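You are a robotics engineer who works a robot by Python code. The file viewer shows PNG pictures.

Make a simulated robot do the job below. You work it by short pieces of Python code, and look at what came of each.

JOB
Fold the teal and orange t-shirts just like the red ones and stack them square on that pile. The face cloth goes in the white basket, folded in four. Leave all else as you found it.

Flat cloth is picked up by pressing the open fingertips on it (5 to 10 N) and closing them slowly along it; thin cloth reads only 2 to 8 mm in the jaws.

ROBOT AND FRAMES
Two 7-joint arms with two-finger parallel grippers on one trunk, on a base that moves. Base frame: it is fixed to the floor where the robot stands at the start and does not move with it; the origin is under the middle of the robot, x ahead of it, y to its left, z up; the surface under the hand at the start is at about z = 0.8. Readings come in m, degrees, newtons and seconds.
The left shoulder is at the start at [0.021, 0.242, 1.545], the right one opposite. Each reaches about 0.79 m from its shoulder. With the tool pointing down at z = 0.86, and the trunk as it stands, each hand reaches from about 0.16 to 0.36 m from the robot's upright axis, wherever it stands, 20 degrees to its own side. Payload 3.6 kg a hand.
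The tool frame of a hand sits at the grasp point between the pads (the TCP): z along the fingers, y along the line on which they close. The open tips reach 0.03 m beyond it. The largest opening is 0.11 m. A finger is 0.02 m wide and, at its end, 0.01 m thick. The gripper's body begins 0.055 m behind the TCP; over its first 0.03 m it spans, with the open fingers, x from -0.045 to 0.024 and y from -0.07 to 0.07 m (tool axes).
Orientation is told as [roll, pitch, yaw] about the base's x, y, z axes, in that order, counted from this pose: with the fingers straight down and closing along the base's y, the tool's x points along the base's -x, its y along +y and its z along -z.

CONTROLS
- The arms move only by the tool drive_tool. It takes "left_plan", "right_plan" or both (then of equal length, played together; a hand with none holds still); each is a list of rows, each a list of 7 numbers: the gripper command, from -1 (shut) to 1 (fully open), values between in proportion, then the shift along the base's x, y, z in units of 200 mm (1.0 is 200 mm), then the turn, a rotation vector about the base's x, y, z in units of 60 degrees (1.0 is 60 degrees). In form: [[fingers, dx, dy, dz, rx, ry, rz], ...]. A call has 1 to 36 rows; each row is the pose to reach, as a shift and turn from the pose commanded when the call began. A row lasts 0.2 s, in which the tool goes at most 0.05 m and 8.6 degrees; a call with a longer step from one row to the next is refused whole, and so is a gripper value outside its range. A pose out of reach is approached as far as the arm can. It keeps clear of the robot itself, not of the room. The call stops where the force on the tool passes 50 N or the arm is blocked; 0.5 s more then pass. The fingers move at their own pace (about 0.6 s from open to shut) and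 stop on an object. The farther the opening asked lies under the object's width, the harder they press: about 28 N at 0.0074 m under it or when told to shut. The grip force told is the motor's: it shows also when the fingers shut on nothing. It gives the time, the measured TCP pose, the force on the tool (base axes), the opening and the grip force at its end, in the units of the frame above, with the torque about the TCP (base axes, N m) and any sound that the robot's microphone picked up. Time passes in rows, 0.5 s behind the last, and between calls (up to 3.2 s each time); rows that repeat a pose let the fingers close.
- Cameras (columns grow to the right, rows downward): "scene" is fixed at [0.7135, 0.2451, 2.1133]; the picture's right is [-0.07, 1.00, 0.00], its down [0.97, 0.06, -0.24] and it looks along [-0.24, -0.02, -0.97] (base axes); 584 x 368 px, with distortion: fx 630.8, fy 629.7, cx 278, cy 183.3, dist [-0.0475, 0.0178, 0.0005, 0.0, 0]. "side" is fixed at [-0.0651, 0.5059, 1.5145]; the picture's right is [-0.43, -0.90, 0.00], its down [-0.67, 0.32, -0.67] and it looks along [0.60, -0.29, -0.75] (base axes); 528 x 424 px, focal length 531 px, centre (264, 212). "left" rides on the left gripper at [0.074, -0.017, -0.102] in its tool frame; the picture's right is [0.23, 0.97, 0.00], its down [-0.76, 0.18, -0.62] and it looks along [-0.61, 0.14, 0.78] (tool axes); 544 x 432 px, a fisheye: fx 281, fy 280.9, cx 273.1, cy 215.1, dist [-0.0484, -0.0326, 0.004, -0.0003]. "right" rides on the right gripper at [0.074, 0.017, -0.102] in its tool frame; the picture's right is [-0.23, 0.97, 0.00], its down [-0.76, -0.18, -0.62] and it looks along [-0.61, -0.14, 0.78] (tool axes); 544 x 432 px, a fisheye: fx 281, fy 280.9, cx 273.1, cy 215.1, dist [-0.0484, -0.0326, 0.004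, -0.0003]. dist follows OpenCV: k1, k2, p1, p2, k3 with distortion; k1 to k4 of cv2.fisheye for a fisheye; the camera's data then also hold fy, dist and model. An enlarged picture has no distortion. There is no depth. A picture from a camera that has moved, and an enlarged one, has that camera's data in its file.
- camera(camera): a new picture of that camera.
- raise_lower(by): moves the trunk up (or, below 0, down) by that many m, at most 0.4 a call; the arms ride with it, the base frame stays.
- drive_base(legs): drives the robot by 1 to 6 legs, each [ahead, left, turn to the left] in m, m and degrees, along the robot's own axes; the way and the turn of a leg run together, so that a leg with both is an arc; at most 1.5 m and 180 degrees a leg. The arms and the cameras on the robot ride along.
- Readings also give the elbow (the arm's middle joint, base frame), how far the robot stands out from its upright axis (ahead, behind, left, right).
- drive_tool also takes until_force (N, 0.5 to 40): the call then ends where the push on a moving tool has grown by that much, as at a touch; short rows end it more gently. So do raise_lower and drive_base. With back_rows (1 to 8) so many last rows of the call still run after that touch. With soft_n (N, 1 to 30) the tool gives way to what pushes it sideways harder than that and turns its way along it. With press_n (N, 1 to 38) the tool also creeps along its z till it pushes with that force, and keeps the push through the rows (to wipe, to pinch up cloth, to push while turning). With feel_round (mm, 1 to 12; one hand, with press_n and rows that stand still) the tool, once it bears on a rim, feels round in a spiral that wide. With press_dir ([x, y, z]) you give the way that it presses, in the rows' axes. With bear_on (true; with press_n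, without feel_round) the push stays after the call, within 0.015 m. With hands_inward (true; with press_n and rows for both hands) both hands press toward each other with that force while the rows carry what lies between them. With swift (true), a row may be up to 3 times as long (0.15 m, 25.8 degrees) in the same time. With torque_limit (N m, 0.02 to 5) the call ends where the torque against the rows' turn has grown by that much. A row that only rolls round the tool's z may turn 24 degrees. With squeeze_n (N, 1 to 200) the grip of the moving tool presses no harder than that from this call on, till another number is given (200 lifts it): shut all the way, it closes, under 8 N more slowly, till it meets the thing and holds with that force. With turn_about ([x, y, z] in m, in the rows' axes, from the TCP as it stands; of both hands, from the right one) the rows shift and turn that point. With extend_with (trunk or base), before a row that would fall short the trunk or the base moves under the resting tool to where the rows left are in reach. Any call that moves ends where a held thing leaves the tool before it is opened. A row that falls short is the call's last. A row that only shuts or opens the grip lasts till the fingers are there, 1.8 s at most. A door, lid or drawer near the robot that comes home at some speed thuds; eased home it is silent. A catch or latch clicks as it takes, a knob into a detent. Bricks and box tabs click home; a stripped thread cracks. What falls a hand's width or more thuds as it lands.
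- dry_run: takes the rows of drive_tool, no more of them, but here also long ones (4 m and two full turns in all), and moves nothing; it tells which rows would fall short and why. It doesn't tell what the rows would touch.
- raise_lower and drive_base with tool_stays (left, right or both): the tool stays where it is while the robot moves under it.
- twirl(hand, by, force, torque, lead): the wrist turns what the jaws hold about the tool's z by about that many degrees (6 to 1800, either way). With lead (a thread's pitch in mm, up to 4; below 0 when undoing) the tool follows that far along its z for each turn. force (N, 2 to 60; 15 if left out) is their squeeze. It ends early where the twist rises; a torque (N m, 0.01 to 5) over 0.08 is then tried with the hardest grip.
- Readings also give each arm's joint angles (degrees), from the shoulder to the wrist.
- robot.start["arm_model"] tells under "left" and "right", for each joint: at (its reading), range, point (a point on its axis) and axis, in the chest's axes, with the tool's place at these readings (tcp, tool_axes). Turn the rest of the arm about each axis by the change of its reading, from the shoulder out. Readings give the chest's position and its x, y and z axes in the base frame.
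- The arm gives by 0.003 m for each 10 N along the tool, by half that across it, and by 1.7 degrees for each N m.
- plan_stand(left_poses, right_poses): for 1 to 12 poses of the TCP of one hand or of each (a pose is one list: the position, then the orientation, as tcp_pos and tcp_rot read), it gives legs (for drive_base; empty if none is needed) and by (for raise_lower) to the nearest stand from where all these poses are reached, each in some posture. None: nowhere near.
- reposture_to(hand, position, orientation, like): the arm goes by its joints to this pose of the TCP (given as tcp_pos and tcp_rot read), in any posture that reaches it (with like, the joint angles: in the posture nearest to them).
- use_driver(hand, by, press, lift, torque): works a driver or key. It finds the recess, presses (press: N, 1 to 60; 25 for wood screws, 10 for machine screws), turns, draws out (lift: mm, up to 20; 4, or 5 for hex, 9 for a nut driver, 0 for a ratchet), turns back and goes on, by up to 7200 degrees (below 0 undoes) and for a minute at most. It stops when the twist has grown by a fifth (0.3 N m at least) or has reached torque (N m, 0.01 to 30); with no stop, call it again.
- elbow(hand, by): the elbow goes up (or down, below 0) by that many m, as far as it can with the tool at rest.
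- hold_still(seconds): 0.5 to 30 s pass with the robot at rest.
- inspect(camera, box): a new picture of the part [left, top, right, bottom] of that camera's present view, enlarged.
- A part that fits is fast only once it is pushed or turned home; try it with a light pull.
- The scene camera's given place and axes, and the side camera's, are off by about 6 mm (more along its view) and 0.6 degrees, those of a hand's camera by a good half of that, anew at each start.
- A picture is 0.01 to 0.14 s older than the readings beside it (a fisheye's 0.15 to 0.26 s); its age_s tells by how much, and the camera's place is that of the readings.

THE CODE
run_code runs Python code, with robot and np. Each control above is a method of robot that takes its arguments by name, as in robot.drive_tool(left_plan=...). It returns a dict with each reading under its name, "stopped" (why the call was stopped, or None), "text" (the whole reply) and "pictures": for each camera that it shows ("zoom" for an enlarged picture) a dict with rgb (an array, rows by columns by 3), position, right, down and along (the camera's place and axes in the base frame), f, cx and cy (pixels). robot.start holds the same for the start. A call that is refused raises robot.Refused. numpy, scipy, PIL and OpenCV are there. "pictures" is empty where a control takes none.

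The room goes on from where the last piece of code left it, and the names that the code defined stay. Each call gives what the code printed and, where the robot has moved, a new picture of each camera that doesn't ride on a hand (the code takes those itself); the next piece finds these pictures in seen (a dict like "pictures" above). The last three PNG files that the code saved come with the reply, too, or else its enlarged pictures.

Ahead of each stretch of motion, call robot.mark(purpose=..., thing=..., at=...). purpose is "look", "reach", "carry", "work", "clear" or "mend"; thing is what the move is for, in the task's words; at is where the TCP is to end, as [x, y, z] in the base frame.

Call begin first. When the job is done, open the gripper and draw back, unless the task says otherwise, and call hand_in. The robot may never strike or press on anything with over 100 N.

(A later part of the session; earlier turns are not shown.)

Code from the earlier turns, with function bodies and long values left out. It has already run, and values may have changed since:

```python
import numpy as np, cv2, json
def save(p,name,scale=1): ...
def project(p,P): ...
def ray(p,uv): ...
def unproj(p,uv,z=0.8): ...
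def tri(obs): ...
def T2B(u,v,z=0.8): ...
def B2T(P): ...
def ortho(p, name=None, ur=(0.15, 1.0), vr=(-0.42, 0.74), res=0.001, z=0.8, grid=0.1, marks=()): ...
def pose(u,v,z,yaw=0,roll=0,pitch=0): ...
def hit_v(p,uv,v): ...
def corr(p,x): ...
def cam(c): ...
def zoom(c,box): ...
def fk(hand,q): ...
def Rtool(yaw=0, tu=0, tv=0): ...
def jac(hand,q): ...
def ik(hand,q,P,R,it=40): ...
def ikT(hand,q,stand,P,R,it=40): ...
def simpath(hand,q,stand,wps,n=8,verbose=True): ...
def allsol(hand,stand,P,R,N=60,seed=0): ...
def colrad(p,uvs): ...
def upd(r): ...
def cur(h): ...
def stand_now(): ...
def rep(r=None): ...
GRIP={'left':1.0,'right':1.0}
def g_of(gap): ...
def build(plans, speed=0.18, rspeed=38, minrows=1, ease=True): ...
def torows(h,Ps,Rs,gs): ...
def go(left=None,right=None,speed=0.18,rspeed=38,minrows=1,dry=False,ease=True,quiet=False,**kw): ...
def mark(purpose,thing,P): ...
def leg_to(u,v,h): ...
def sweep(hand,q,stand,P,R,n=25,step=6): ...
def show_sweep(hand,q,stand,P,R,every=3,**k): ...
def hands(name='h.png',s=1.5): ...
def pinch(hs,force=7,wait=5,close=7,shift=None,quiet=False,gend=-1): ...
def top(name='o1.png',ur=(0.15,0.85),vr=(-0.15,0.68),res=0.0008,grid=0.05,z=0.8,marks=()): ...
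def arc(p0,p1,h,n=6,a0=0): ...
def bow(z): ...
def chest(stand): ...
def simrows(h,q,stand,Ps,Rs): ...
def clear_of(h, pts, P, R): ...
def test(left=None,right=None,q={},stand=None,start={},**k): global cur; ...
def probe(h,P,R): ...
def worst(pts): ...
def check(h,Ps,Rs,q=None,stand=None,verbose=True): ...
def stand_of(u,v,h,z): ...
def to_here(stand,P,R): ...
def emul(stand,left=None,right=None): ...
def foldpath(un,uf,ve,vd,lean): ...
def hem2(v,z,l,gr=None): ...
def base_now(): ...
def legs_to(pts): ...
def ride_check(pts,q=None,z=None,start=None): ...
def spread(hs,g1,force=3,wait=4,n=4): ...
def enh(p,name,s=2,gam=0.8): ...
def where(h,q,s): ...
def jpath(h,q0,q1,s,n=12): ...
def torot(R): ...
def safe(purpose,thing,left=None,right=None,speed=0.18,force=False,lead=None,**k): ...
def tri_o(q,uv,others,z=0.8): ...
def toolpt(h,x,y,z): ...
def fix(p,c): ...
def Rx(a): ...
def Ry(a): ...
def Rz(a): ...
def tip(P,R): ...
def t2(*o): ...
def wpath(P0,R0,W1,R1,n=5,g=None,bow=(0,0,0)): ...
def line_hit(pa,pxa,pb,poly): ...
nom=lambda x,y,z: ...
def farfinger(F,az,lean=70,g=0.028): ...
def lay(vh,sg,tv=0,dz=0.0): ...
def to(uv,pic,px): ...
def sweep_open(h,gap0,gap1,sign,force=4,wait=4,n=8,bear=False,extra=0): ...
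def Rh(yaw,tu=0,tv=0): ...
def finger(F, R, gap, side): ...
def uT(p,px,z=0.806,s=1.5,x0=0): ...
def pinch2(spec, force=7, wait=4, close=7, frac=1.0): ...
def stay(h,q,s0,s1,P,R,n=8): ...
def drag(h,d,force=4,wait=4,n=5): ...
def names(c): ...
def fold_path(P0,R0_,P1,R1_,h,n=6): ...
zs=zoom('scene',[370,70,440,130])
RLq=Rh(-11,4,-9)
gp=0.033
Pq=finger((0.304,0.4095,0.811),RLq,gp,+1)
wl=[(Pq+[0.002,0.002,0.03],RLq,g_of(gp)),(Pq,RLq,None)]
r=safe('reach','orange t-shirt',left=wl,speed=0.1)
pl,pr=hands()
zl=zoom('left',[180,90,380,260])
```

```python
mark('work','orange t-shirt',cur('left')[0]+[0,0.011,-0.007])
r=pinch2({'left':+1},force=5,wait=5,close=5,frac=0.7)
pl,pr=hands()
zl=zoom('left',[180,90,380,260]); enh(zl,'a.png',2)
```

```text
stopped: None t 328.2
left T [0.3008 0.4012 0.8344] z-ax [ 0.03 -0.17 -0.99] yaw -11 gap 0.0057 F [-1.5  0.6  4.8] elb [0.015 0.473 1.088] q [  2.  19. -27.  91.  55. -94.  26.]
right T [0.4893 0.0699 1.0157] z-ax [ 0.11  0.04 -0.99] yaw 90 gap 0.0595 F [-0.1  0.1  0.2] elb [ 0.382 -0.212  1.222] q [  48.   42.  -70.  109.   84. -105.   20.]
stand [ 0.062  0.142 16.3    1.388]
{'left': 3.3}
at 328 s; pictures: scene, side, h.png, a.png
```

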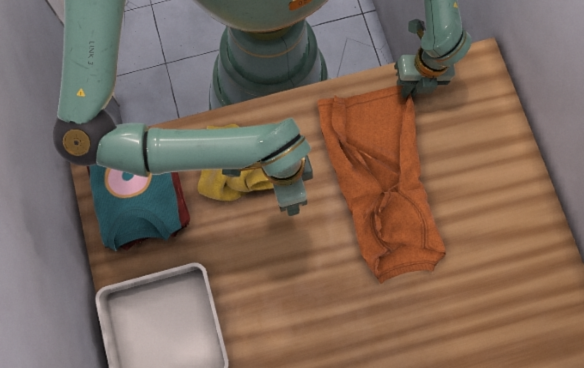

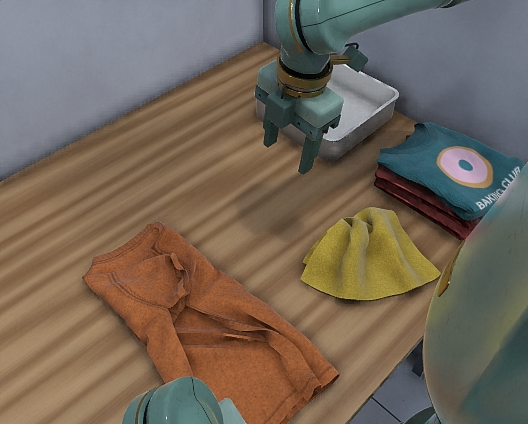

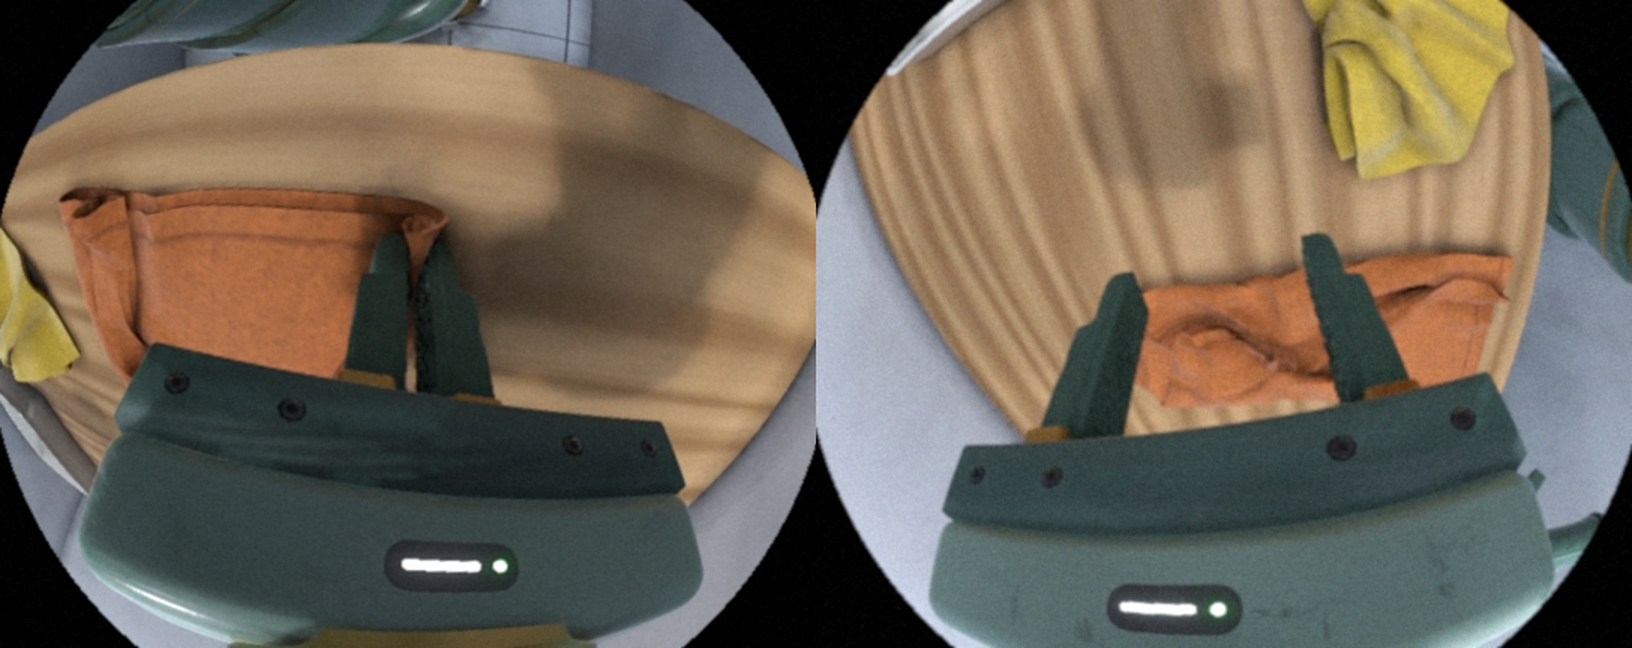

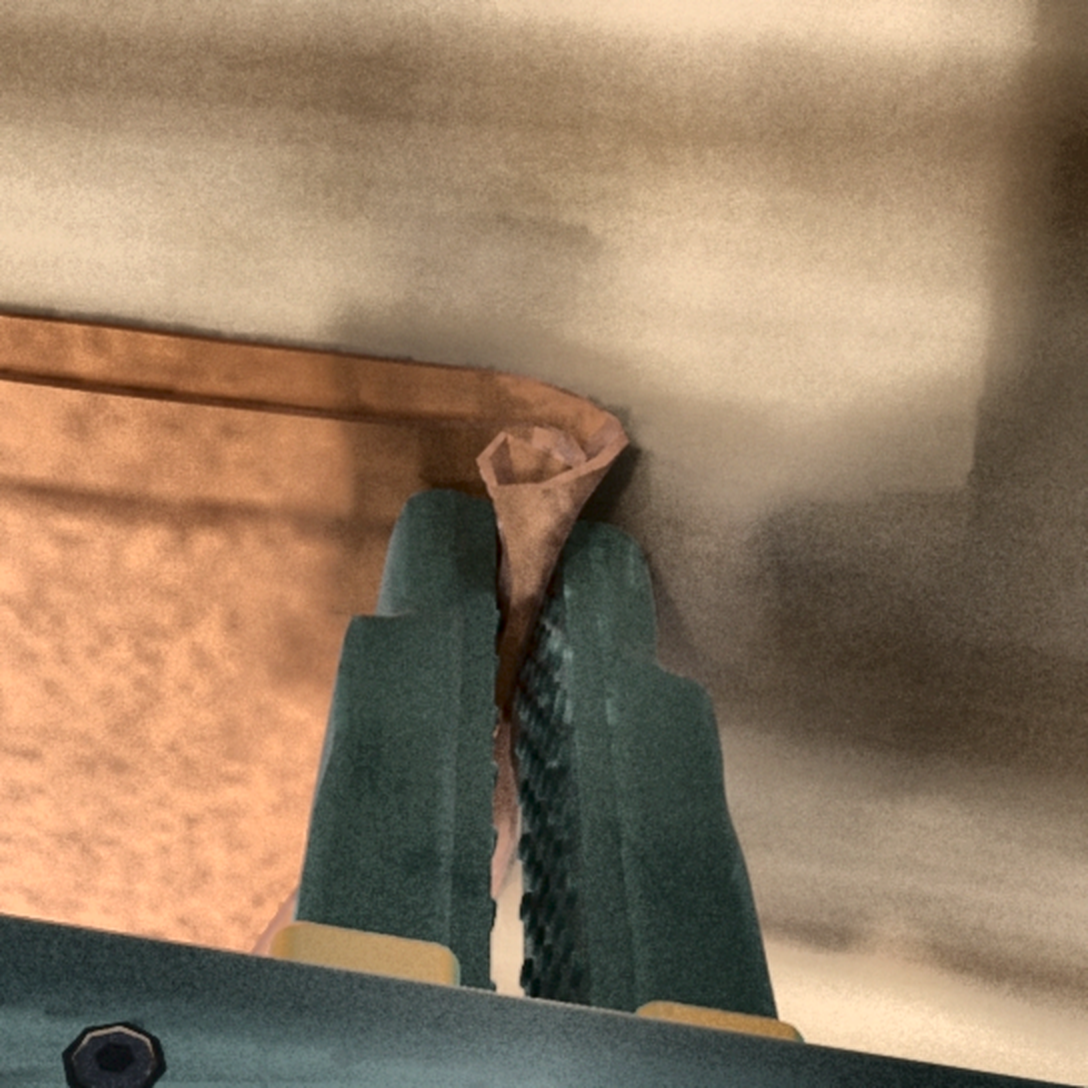

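```python
import inspect as _i
print(cur('left'), cur('right'), GRIP)
top('t.png',(0.2,0.8),(-0.15,0.55))
hands()
```

```text
(array([0.3008, 0.4012, 0.8344]), array([[-0.9812,  0.19  ,  0.0335],
       [ 0.1819,  0.9687, -0.1688],
       [-0.0645, -0.1595, -0.9851]])) (array([0.4893, 0.0699, 1.0157]), array([[ 0.007 , -0.994 ,  0.1095],
       [-0.9994, -0.0031,  0.0355],
       [-0.0349, -0.1097, -0.9934]])) {'left': -1, 'right': 0.09090909090909083}
at 328 s; pictures: t.png, h.png
```

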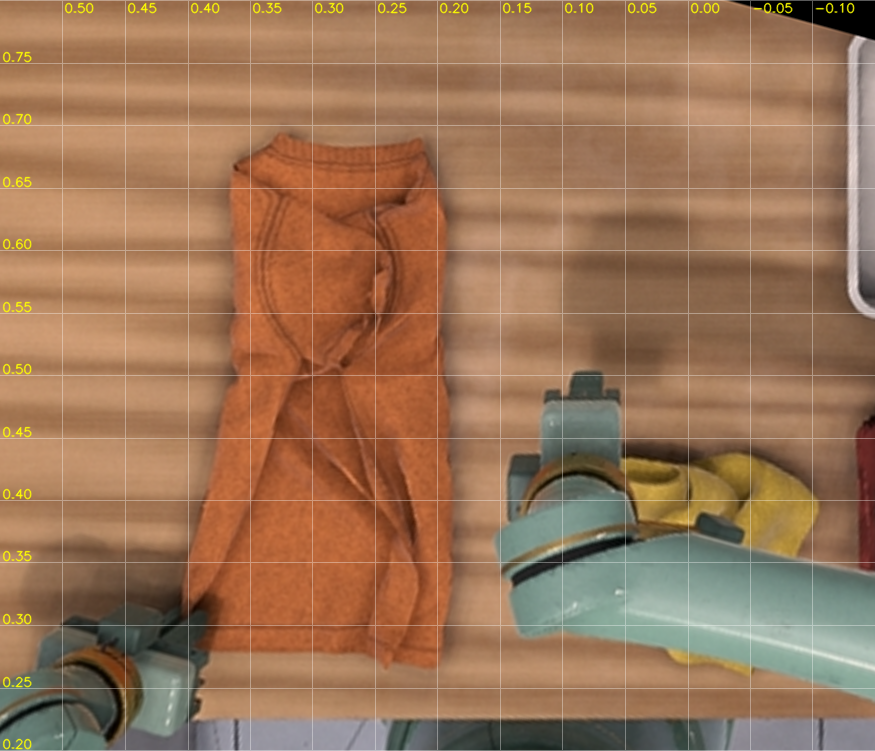

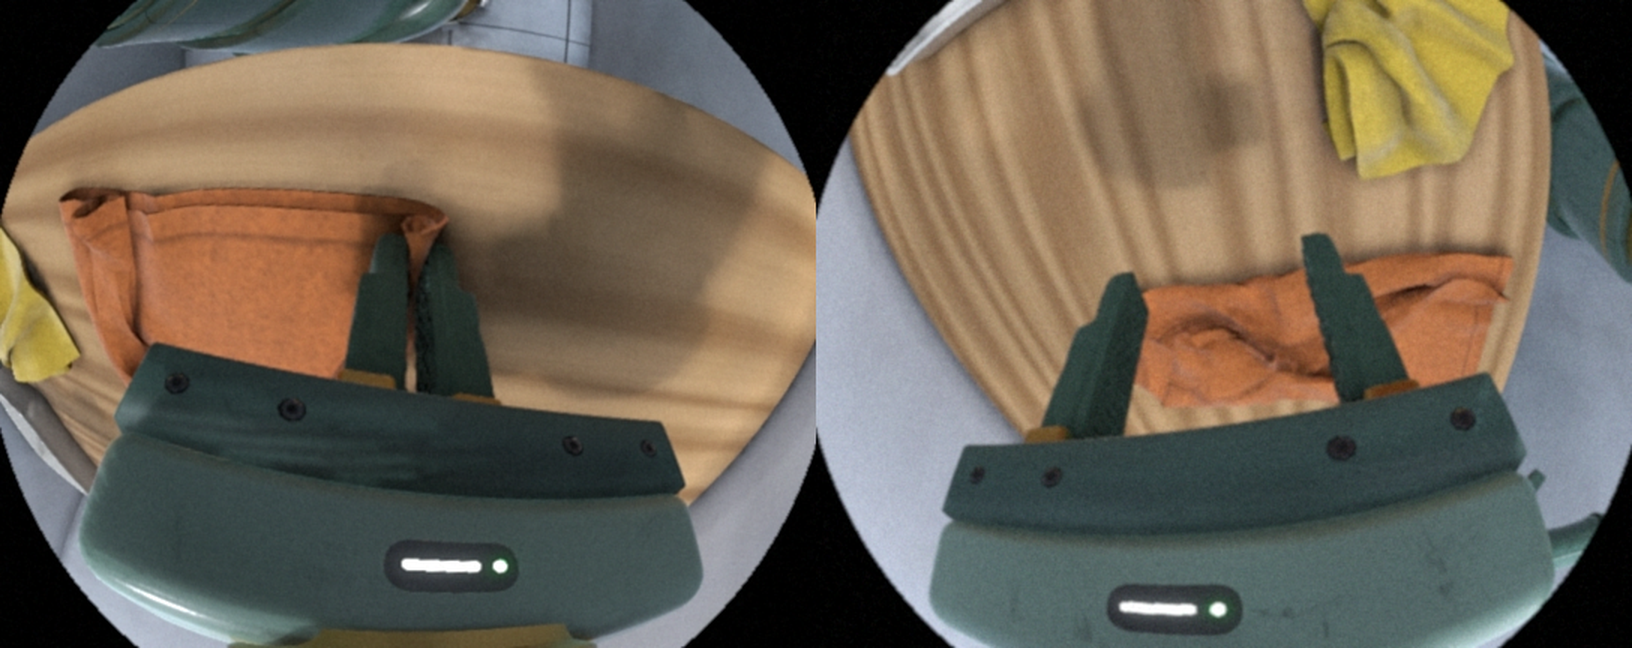

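```python
P0,Ra=cur('left')
R1=Rh(-2,4,-14)
P1,_=tip((0.302,0.325,0.813),R1)
print(P1)
w=fold_path(P0,Ra,P1,R1,0.028,n=6)
safe('work','orange t-shirt',left=w,speed=0.1)
top('t.png',(0.2,0.8),(-0.15,0.55))
hands()
```

```text
[0.3002 0.3323 0.842 ]
left OK err 0.000 mg [ 65.  36. 119.  46. 107.  63. 134.] wall 0.103 elb 0.098 worst -0.034 low 0.877 q [ -1.  13. -28.  93.  51. -94.  37.] elb [0.01  0.434 1.079]
5 rows; every row is in reach
5 rows
stopped: None t 329.6
left T [0.3    0.3325 0.8409] z-ax [ 0.06 -0.25 -0.97] yaw -3 gap 0.0033 F [0.2 0.7 1. ] elb [0.01  0.436 1.08 ] q [ -1.  13. -29.  93.  52. -94.  36.]
right T [0.4894 0.07   1.0159] z-ax [ 0.11  0.04 -0.99] yaw 90 gap 0.0595 F [-0.2  0.2  0.2] elb [ 0.382 -0.212  1.222] q [  48.   42.  -70.  109.   84. -105.   20.]
stand [ 0.063  0.142 16.3    1.388]
at 330 s; pictures: scene, side, t.png, h.png
```

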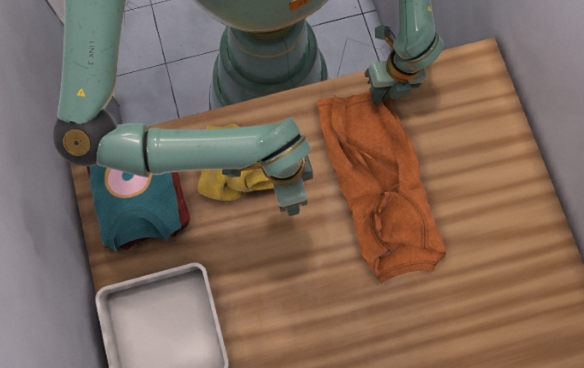

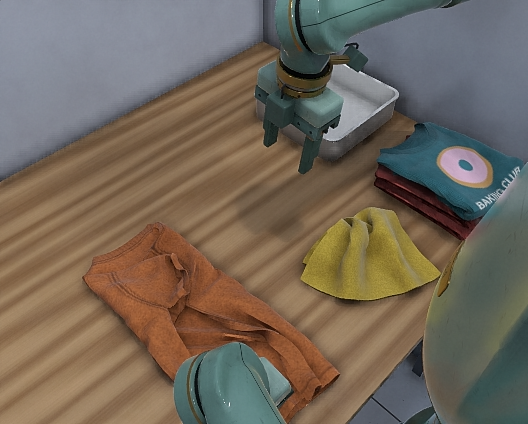

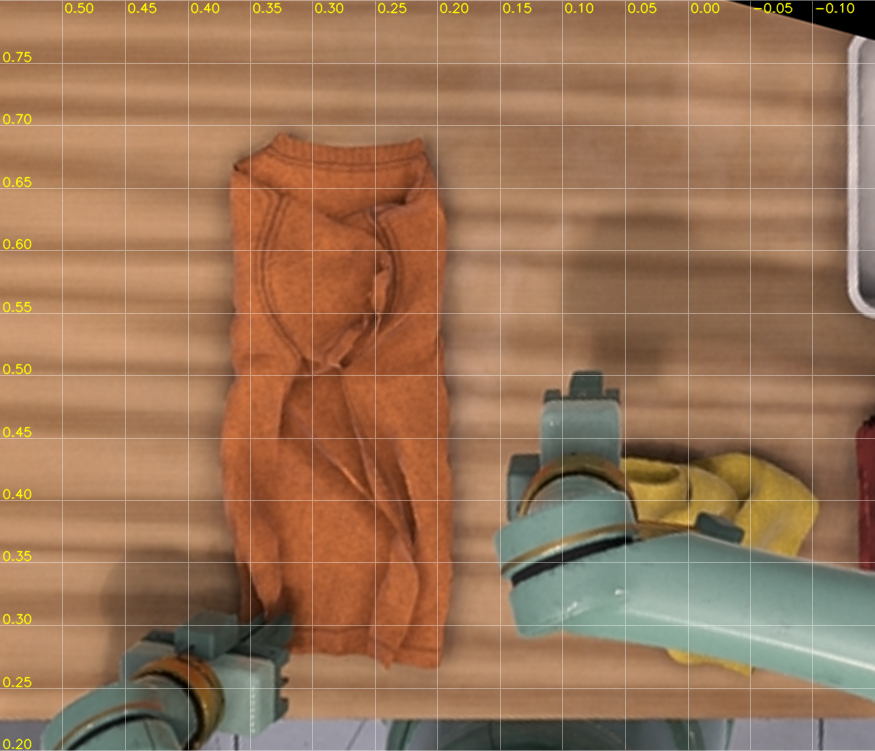

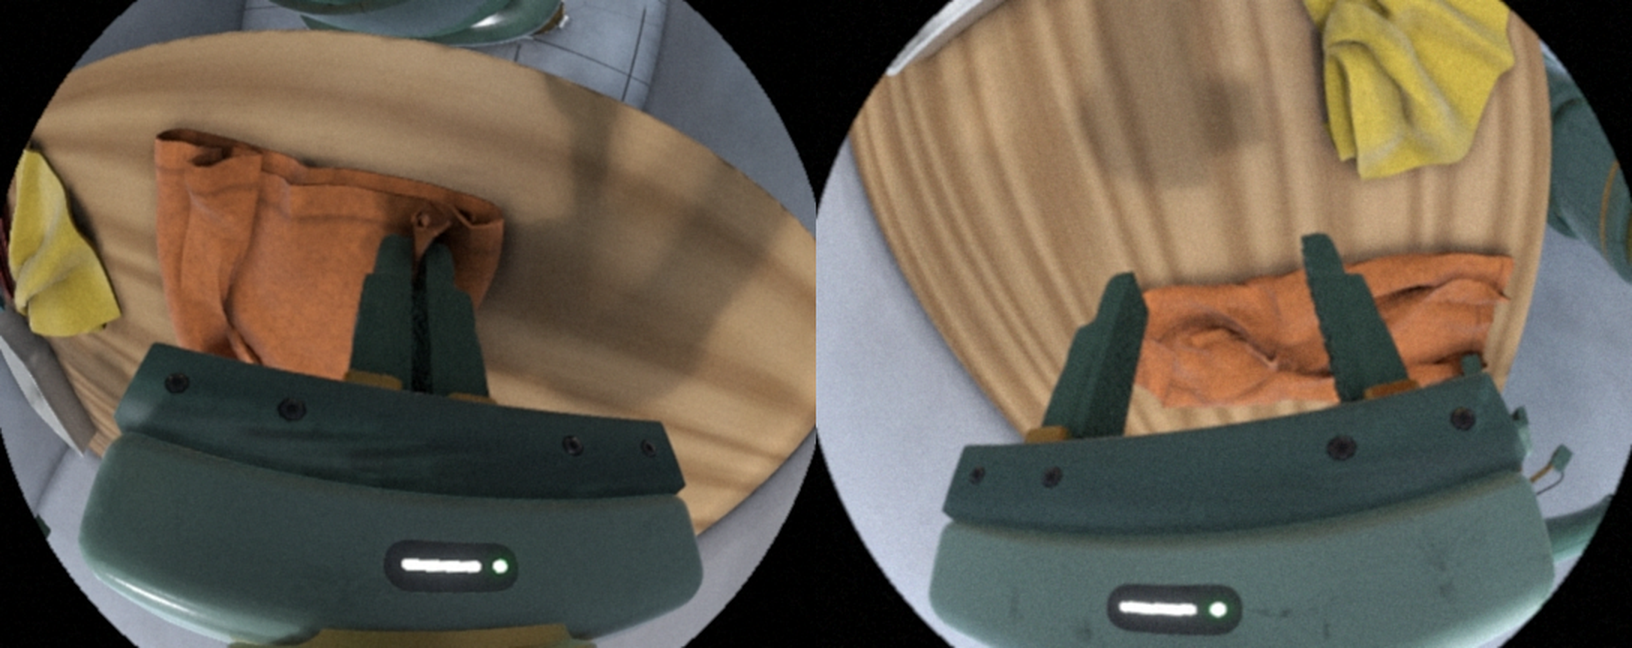

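```python
pl=cam('left')
for px in [(505,207),(503,250),(485,300),(158,135),(160,200),(175,300),(262,152)]:
    print(px,uT(pl,px,0.806,s=1.5,x0=0))
q=zoom('left',[90,70,370,230]); save(q,'z.png',1.5)
ortho(pl,'o.png',ur=(0.22,0.42),vr=(0.15,0.42),res=0.0004,z=0.805,grid=0.02)
```

```text
(505, 207) [0.2738 0.3516 0.806 ]
(503, 250) [0.2899 0.3558 0.806 ]
(485, 300) [0.3131 0.3559 0.806 ]
(158, 135) [0.2738 0.1973 0.806 ]
(160, 200) [0.3091 0.1956 0.806 ]
(175, 300) [0.3744 0.1945 0.806 ]
(262, 152) [0.2759 0.2589 0.806 ]
at 330 s; pictures: z.png, o.png
```

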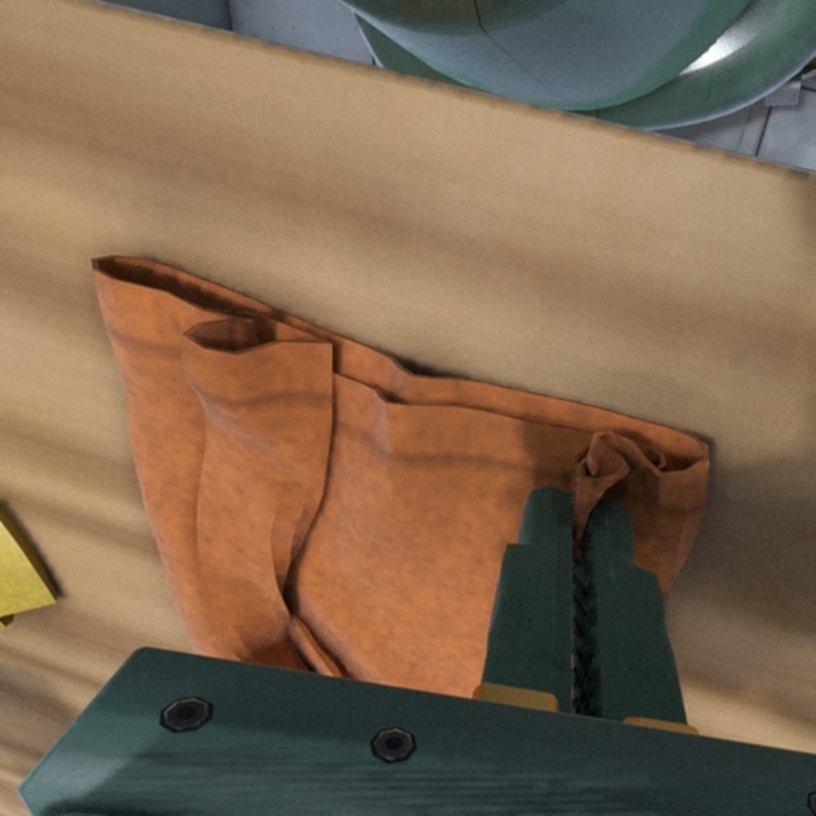

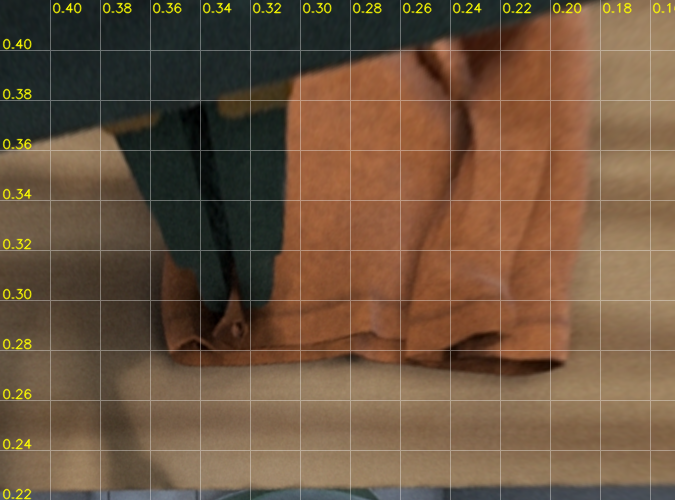

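```python
RLp=Rtool(-90,7,-3); RRp=Rtool(90,7,3)
P0,Ra=cur('left'); Pr,Rr=cur('right')
gL=g_of(0.04)
Lw=[(P0+[0,0,0.001],Ra,g_of(0.014)),(P0+[0,0.004,0.03],Ra,g_of(0.024)),((0.295,0.336,0.885),Rtool(-45,6,-8),gL),((0.29,0.334,0.868),RLp,gL)]
Rw=[(Pr+[-0.008,0.006,-0.004],Rr,None),((0.44,0.11,0.99),Rr,None),((0.34,0.19,0.92),RRp,gL),((0.287,0.218,0.868),RRp,gL)]
ok,q1=test(Lw,Rw)
ok,q2=test([((0.305,0.334,0.836),RLp,None)],[((0.302,0.218,0.836),RRp,None)],q=q1)
def both(path,q,stand=None):
    L=[((u,0.334,z),Rtool(-90,l,-3),None) for u,z,l in path]; R=[((u-0.003,0.218,z),Rtool(90,l,3),None) for u,z,l in path]
    return test(L,R,q=q,stand=stand)
s0=stand_now(); print(s0)
for path in ([(0.315,0.9,7),(0.33,0.96,10),(0.37,1.0,14)],[(0.315,0.9,7),(0.33,0.96,10),(0.40,1.0,14),(0.47,0.99,18)]):
    print(path); ok,q3=both(path,q2)
    for zt in (1.30,1.26):
        s1=stand_of(*base_now(),zt)
        u,z,l=path[-1]
        q4={'left':stay('left',q3['left'],s0,s1,(u,0.334,z),Rtool(-90,l,-3)),'right':stay('right',q3['right'],s0,s1,(u-0.003,0.218,z),Rtool(90,l,3))}
        print(' z',zt,{h:(q4[h].round(0),where(h,q4[h],s1)[2][3].round(3)) for h in q4})
        both([(0.49,0.985,15),(0.55,0.94,10),(0.585,0.87,5)],q4,s1)
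```

```text
left OK err 0.000 mg [ 65.  36.  93.  39. 109.  62. 132.] wall 0.065 elb 0.060 worst -0.022 low 0.877 q [ 10.  27. -54. 103.  48. -94. -24.] elb [0.035 0.51  1.104]
right OK err 0.000 mg [ 96.  34.  59.  33.  81.  57. 130.] wall 0.088 elb 0.083 worst 0.082 low 0.913 q [ 30.  11. -88.  93.  52. -98.  42.] elb [ 0.303 -0.073  1.115]
left OK err 0.000 mg [ 78.  47.  92.  50. 119.  78. 143.] wall 0.077 elb 0.072 worst 0.012 low 0.881 q [ 12.  24. -55.  94.  45. -86. -29.] elb [0.049 0.498 1.1  ]
right OK err 0.000 mg [ 97.  33.  58.  60. 115.  75. 136.] wall 0.229 elb 0.224 worst 0.218 low 0.881 q [ 31.  10. -89.  84.  49. -89.  36.] elb [ 0.302 -0.066  1.115]
(np.float64(0.06259895952546442), np.float64(0.14190373591392608), np.float64(16.3), np.float64(1.3881))
[(0.315, 0.9, 7), (0.33, 0.96, 10), (0.37, 1.0, 14)]
left OK err 0.000 mg [ 78.  46.  93.  28.  99.  46. 145.] wall 0.061 elb 0.056 worst -0.026 low 0.899 q [  21.   23.  -47.  115.   65. -118.  -12.] elb [0.097 0.509 1.115]
right OK err 0.000 mg [ 97.  34.  59.  35.  93.  40. 120.] wall 0.216 elb 0.211 worst 0.209 low 0.899 q [  41.   15.  -79.  109.   71. -124.   52.] elb [ 0.357 -0.077  1.153]
 z 1.3 {'left': (array([  32.,   24.,  -47.,  128.,   91., -145.,   14.]), array([0.149, 0.529, 1.047])), 'right': (array([  55.,   14.,  -79.,  121.,   99., -145.,   77.]), array([ 0.413, -0.055,  1.106]))}
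left BAD err 0.000 mg [ 99.  16. 101.  21.  74.  21. 123.] wall 0.056 elb 0.051 worst -0.039 low 0.917 q [ 56.  -7. -45.  35.  59. -91. -49.] elb [0.292 0.399 1.126]
right OK err 0.000 mg [115.  30.  72.  25.  67.  20. 101.] wall 0.226 elb 0.221 worst 0.209 low 0.917 q [ 51.   7. -56.  61.  68. -99.  -1.] elb [ 0.398 -0.025  1.094]
 z 1.26 {'left': (array([  43.,   27.,  -52.,  132.,  106., -150.,   29.]), array([0.188, 0.555, 1.04 ])), 'right': (array([  66.,   13.,  -81.,  125.,  111., -147.,   86.]), array([ 0.446, -0.041,  1.107]))}
left BAD err 0.000 mg [107.  19.  97.  16.  59.  14. 132.] wall 0.032 elb 0.027 worst -0.045 low 0.917 q [  54.   -4.  -40.   51.   61. -106.  -40.] elb [0.288 0.415 1.071]
right OK err 0.000 mg [106.  30.  70.  21.  54.  16.  91.] wall 0.233 elb 0.228 worst 0.209 low 0.917 q [  49.    7.  -49.   71.   70. -113.    5.] elb [ 0.399 -0.029  1.046]
[(0.315, 0.9, 7), (0.33, 0.96, 10), (0.4, 1.0, 14), (0.47, 0.99, 18)]
left OK err 0.000 mg [ 78.  37.  93.  29.  99.  46. 146.] wall 0.062 elb 0.057 worst -0.025 low 0.900 q [  31.   14.  -47.   93.   57. -104.  -26.] elb [0.16  0.481 1.13 ]
right OK err 0.000 mg [ 97.  34.  59.  36.  93.  42. 121.] wall 0.214 elb 0.209 worst 0.209 low 0.900 q [  46.   16.  -75.   95.   64. -109.   33.] elb [ 0.378 -0.08   1.174]
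 z 1.3 {'left': (array([  37.,   14.,  -43.,  107.,   74., -129.,  -10.]), array([0.192, 0.489, 1.051])), 'right': (array([  54.,   17.,  -71.,  109.,   83., -131.,   49.]), array([ 0.416, -0.075,  1.109]))}
left OK err 0.000 mg [106.  16. 101.  33.  89.  36. 123.] wall 0.095 elb 0.090 worst -0.001 low 0.917 q [ 57.  -7. -46.  35.  60. -90. -49.] elb [0.293 0.4   1.127]
right OK err 0.000 mg [116.  31.  79.  40.  80.  37. 130.] wall 0.220 elb 0.215 worst 0.209 low 0.917 q [ 53.   8. -62.  61.  71. -96.  -0.] elb [ 0.406 -0.03   1.103]
 z 1.26 {'left': (array([  42.,   14.,  -42.,  112.,   86., -141.,    2.]), array([0.214, 0.495, 1.022])), 'right': (array([  61.,   17.,  -71.,  113.,   95., -139.,   59.]), array([ 0.44 , -0.069,  1.092]))}
left OK err 0.000 mg [110.  20. 104.  40.  78.  24. 133.] wall 0.090 elb 0.085 worst -0.010 low 0.917 q [  55.   -3.  -43.   51.   63. -105.  -39.] elb [0.289 0.42  1.073]
right OK err 0.000 mg [110.  33.  80.  36.  70.  28. 121.] wall 0.225 elb 0.220 worst 0.209 low 0.917 q [  53.   10.  -57.   71.   75. -108.    7.] elb [ 0.414 -0.039  1.06 ]
at 330 s; pictures: none, as the robot has not moved
```

```python
safe('reach','orange t-shirt',left=Lw,right=Rw,speed=[0.04,0.1,0.2,0.15])
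top('t.png',(0.2,0.8),(0.0,0.55))
pl,pr=hands()
ortho(pl,'ol.png',ur=(0.22,0.42),vr=(0.15,0.42),res=0.0004,z=0.805,grid=0.02)
ortho(pr,'or.png',ur=(0.22,0.42),vr=(0.15,0.42),res=0.0004,z=0.805,grid=0.02)
from PIL import Image
a=np.concatenate([np.array(Image.open('ol.png').convert('RGB')),np.array(Image.open('or.png').convert('RGB'))],1); Image.fromarray(a).save('o2.png')
hands()
```

```text
left OK err 0.000 mg [ 65.  36.  93.  39. 109.  62. 132.] wall 0.065 elb 0.060 worst -0.022 low 0.875 q [ 10.  27. -54. 103.  48. -94. -24.] elb [0.035 0.51  1.104]
right OK err 0.000 mg [ 96.  34.  59.  33.  80.  57. 130.] wall 0.084 elb 0.079 worst 0.077 low 0.913 q [ 30.  11. -88.  93.  52. -98.  42.] elb [ 0.302 -0.073  1.115]
16 rows; every row is in reach
16 rows
stopped: None t 333.2
left T [0.2897 0.3342 0.8666] z-ax [ 0.12 -0.05 -0.99] yaw -90 gap 0.0402 F [0.  0.7 0.4] elb [0.037 0.514 1.105] q [ 10.  27. -55. 103.  48. -93. -23.]
right T [0.2868 0.2177 0.8685] z-ax [ 0.12  0.05 -0.99] yaw 90 gap 0.0405 F [-0.1  0.1  0.3] elb [ 0.302 -0.073  1.115] q [ 30.  11. -88.  93.  52. -98.  42.]
stand [ 0.063  0.142 16.3    1.388]
at 333 s; pictures: scene, side, or.png, o2.png, h.png
```

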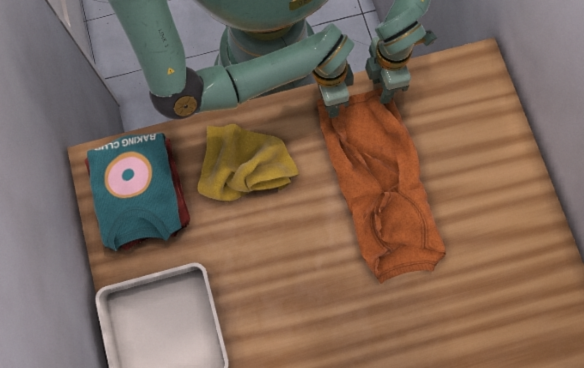

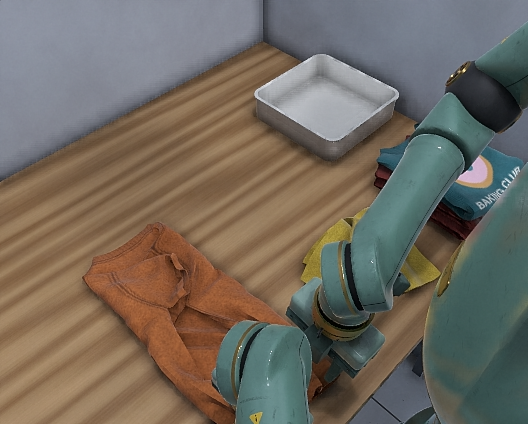

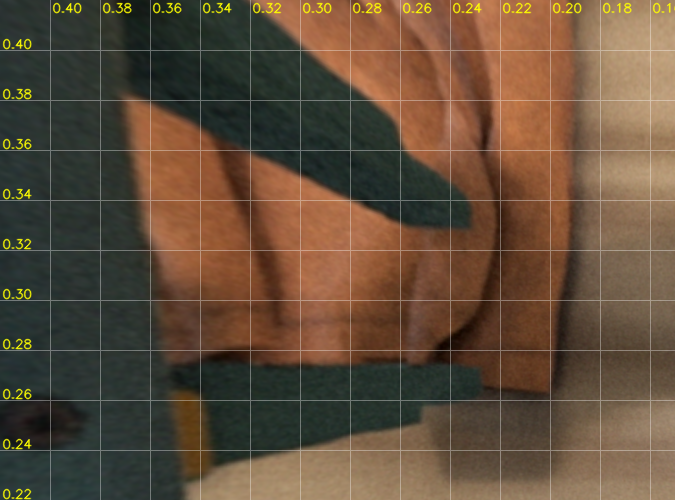

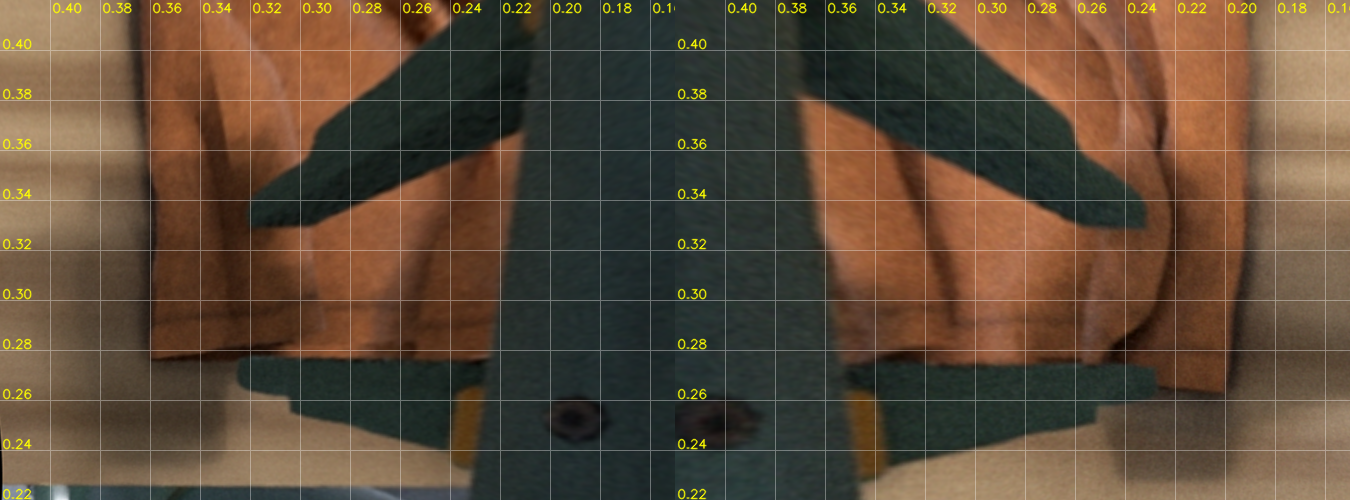

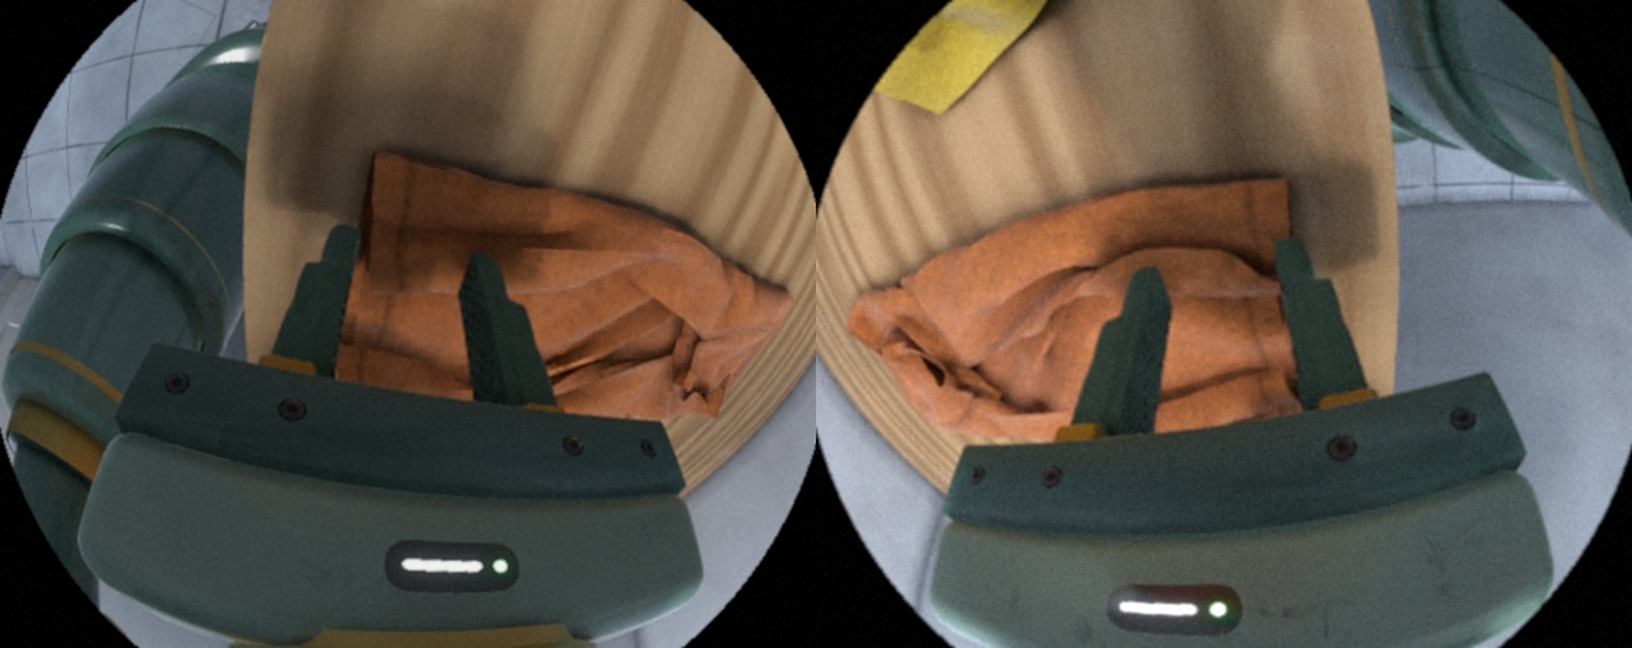

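```python
safe('reach','orange t-shirt',left=[((0.291,0.338,0.841),RLp,None)],right=[((0.278,0.220,0.841),RRp,None)],speed=0.07)
mark('work','orange t-shirt',(0.308,0.338,0.834))
pinch2({'left':1,'right':-1},force=7,wait=5,close=5)
hands()
```

```text
left OK err 0.000 mg [ 76.  49.  91.  43. 117.  73. 145.] wall 0.063 elb 0.058 worst -0.003 low 0.886 q [ 10.  26. -56.  97.  46. -87. -27.] elb [0.039 0.508 1.103]
right OK err 0.000 mg [ 95.  32.  57.  53. 113.  68. 131.] wall 0.224 elb 0.219 worst 0.213 low 0.886 q [ 29.   9. -90.  87.  48. -92.  40.] elb [ 0.293 -0.065  1.11 ]
3 rows; every row is in reach
3 rows
stopped: None t 334.3
left T [0.2909 0.3375 0.8424] z-ax [ 0.12 -0.06 -0.99] yaw -90 gap 0.0402 F [0.2 0.7 0.9] elb [0.039 0.51  1.104] q [ 10.  27. -56.  98.  46. -87. -27.]
right T [0.2786 0.2198 0.8407] z-ax [ 0.12  0.05 -0.99] yaw 90 gap 0.0405 F [0.1 0.1 0. ] elb [ 0.292 -0.065  1.11 ] q [ 29.   9. -90.  87.  48. -92.  40.]
stand [ 0.063  0.142 16.3    1.388]
stopped: None t 336.8
left T [0.3089 0.3369 0.8356] z-ax [ 0.12 -0.06 -0.99] yaw -90 gap 0.0054 F [-1.4  0.5  4.5] elb [0.054 0.502 1.102] q [ 13.  24. -56.  93.  46. -86. -29.]
right T [0.2946 0.2215 0.8351] z-ax [ 0.12  0.06 -0.99] yaw 90 gap 0.0088 F [-1.3 -0.5  6.4] elb [ 0.297 -0.063  1.113] q [ 30.   9. -89.  84.  48. -89.  36.]
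stand [ 0.062  0.142 16.3    1.388]
{'left': 19.3, 'right': 4.8}
at 337 s; pictures: scene, side, h.png
```

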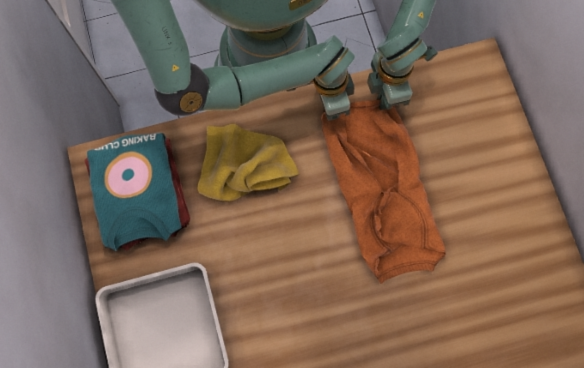

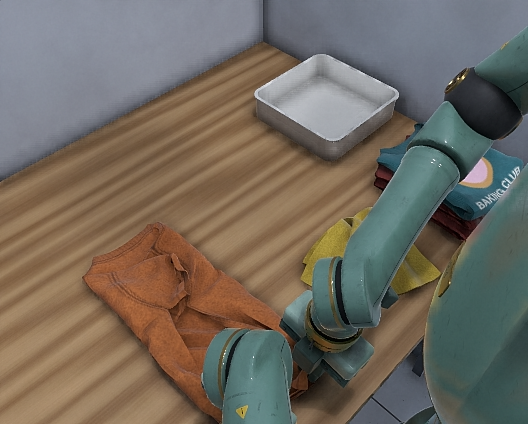

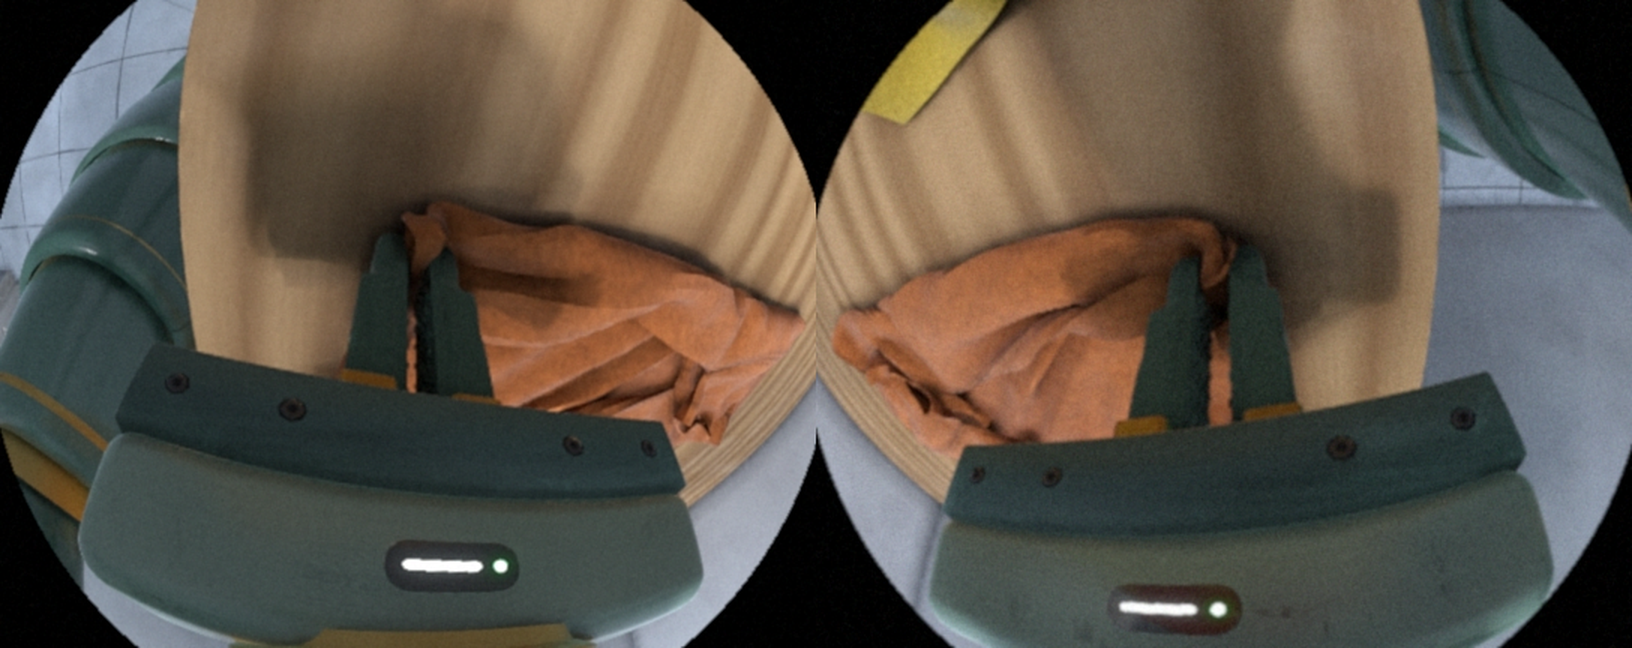

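```python
L=[((0.314,0.338,0.88),Rtool(-90,7,-3),None),((0.325,0.339,0.93),Rtool(-90,9,-3),None),((0.345,0.339,0.975),Rtool(-90,12,-3),None)]
R=[((0.301,0.221,0.882),Rtool(90,7,3),None),((0.315,0.220,0.935),Rtool(90,9,3),None),((0.338,0.220,0.982),Rtool(90,12,3),None)]
safe('work','orange t-shirt',left=L,right=R,speed=0.1)
top('t.png',(0.2,0.8),(0.0,0.55))
hands()
```

```text
left BAD err 0.000 mg [ 79.  48.  91.  29. 102.  51. 144.] wall 0.054 elb 0.049 worst -0.028 low 0.891 q [  18.   26.  -50.  115.   62. -113.  -14.] elb [0.077 0.521 1.116]
right OK err 0.000 mg [ 96.  33.  58.  35.  95.  41. 119.] wall 0.218 elb 0.213 worst 0.211 low 0.891 q [  38.   13.  -80.  109.   69. -123.   53.] elb [ 0.341 -0.075  1.14 ]
8 rows; every row is in reach
NOT RUN
at 337 s; pictures: scene, side, t.png, h.png
```

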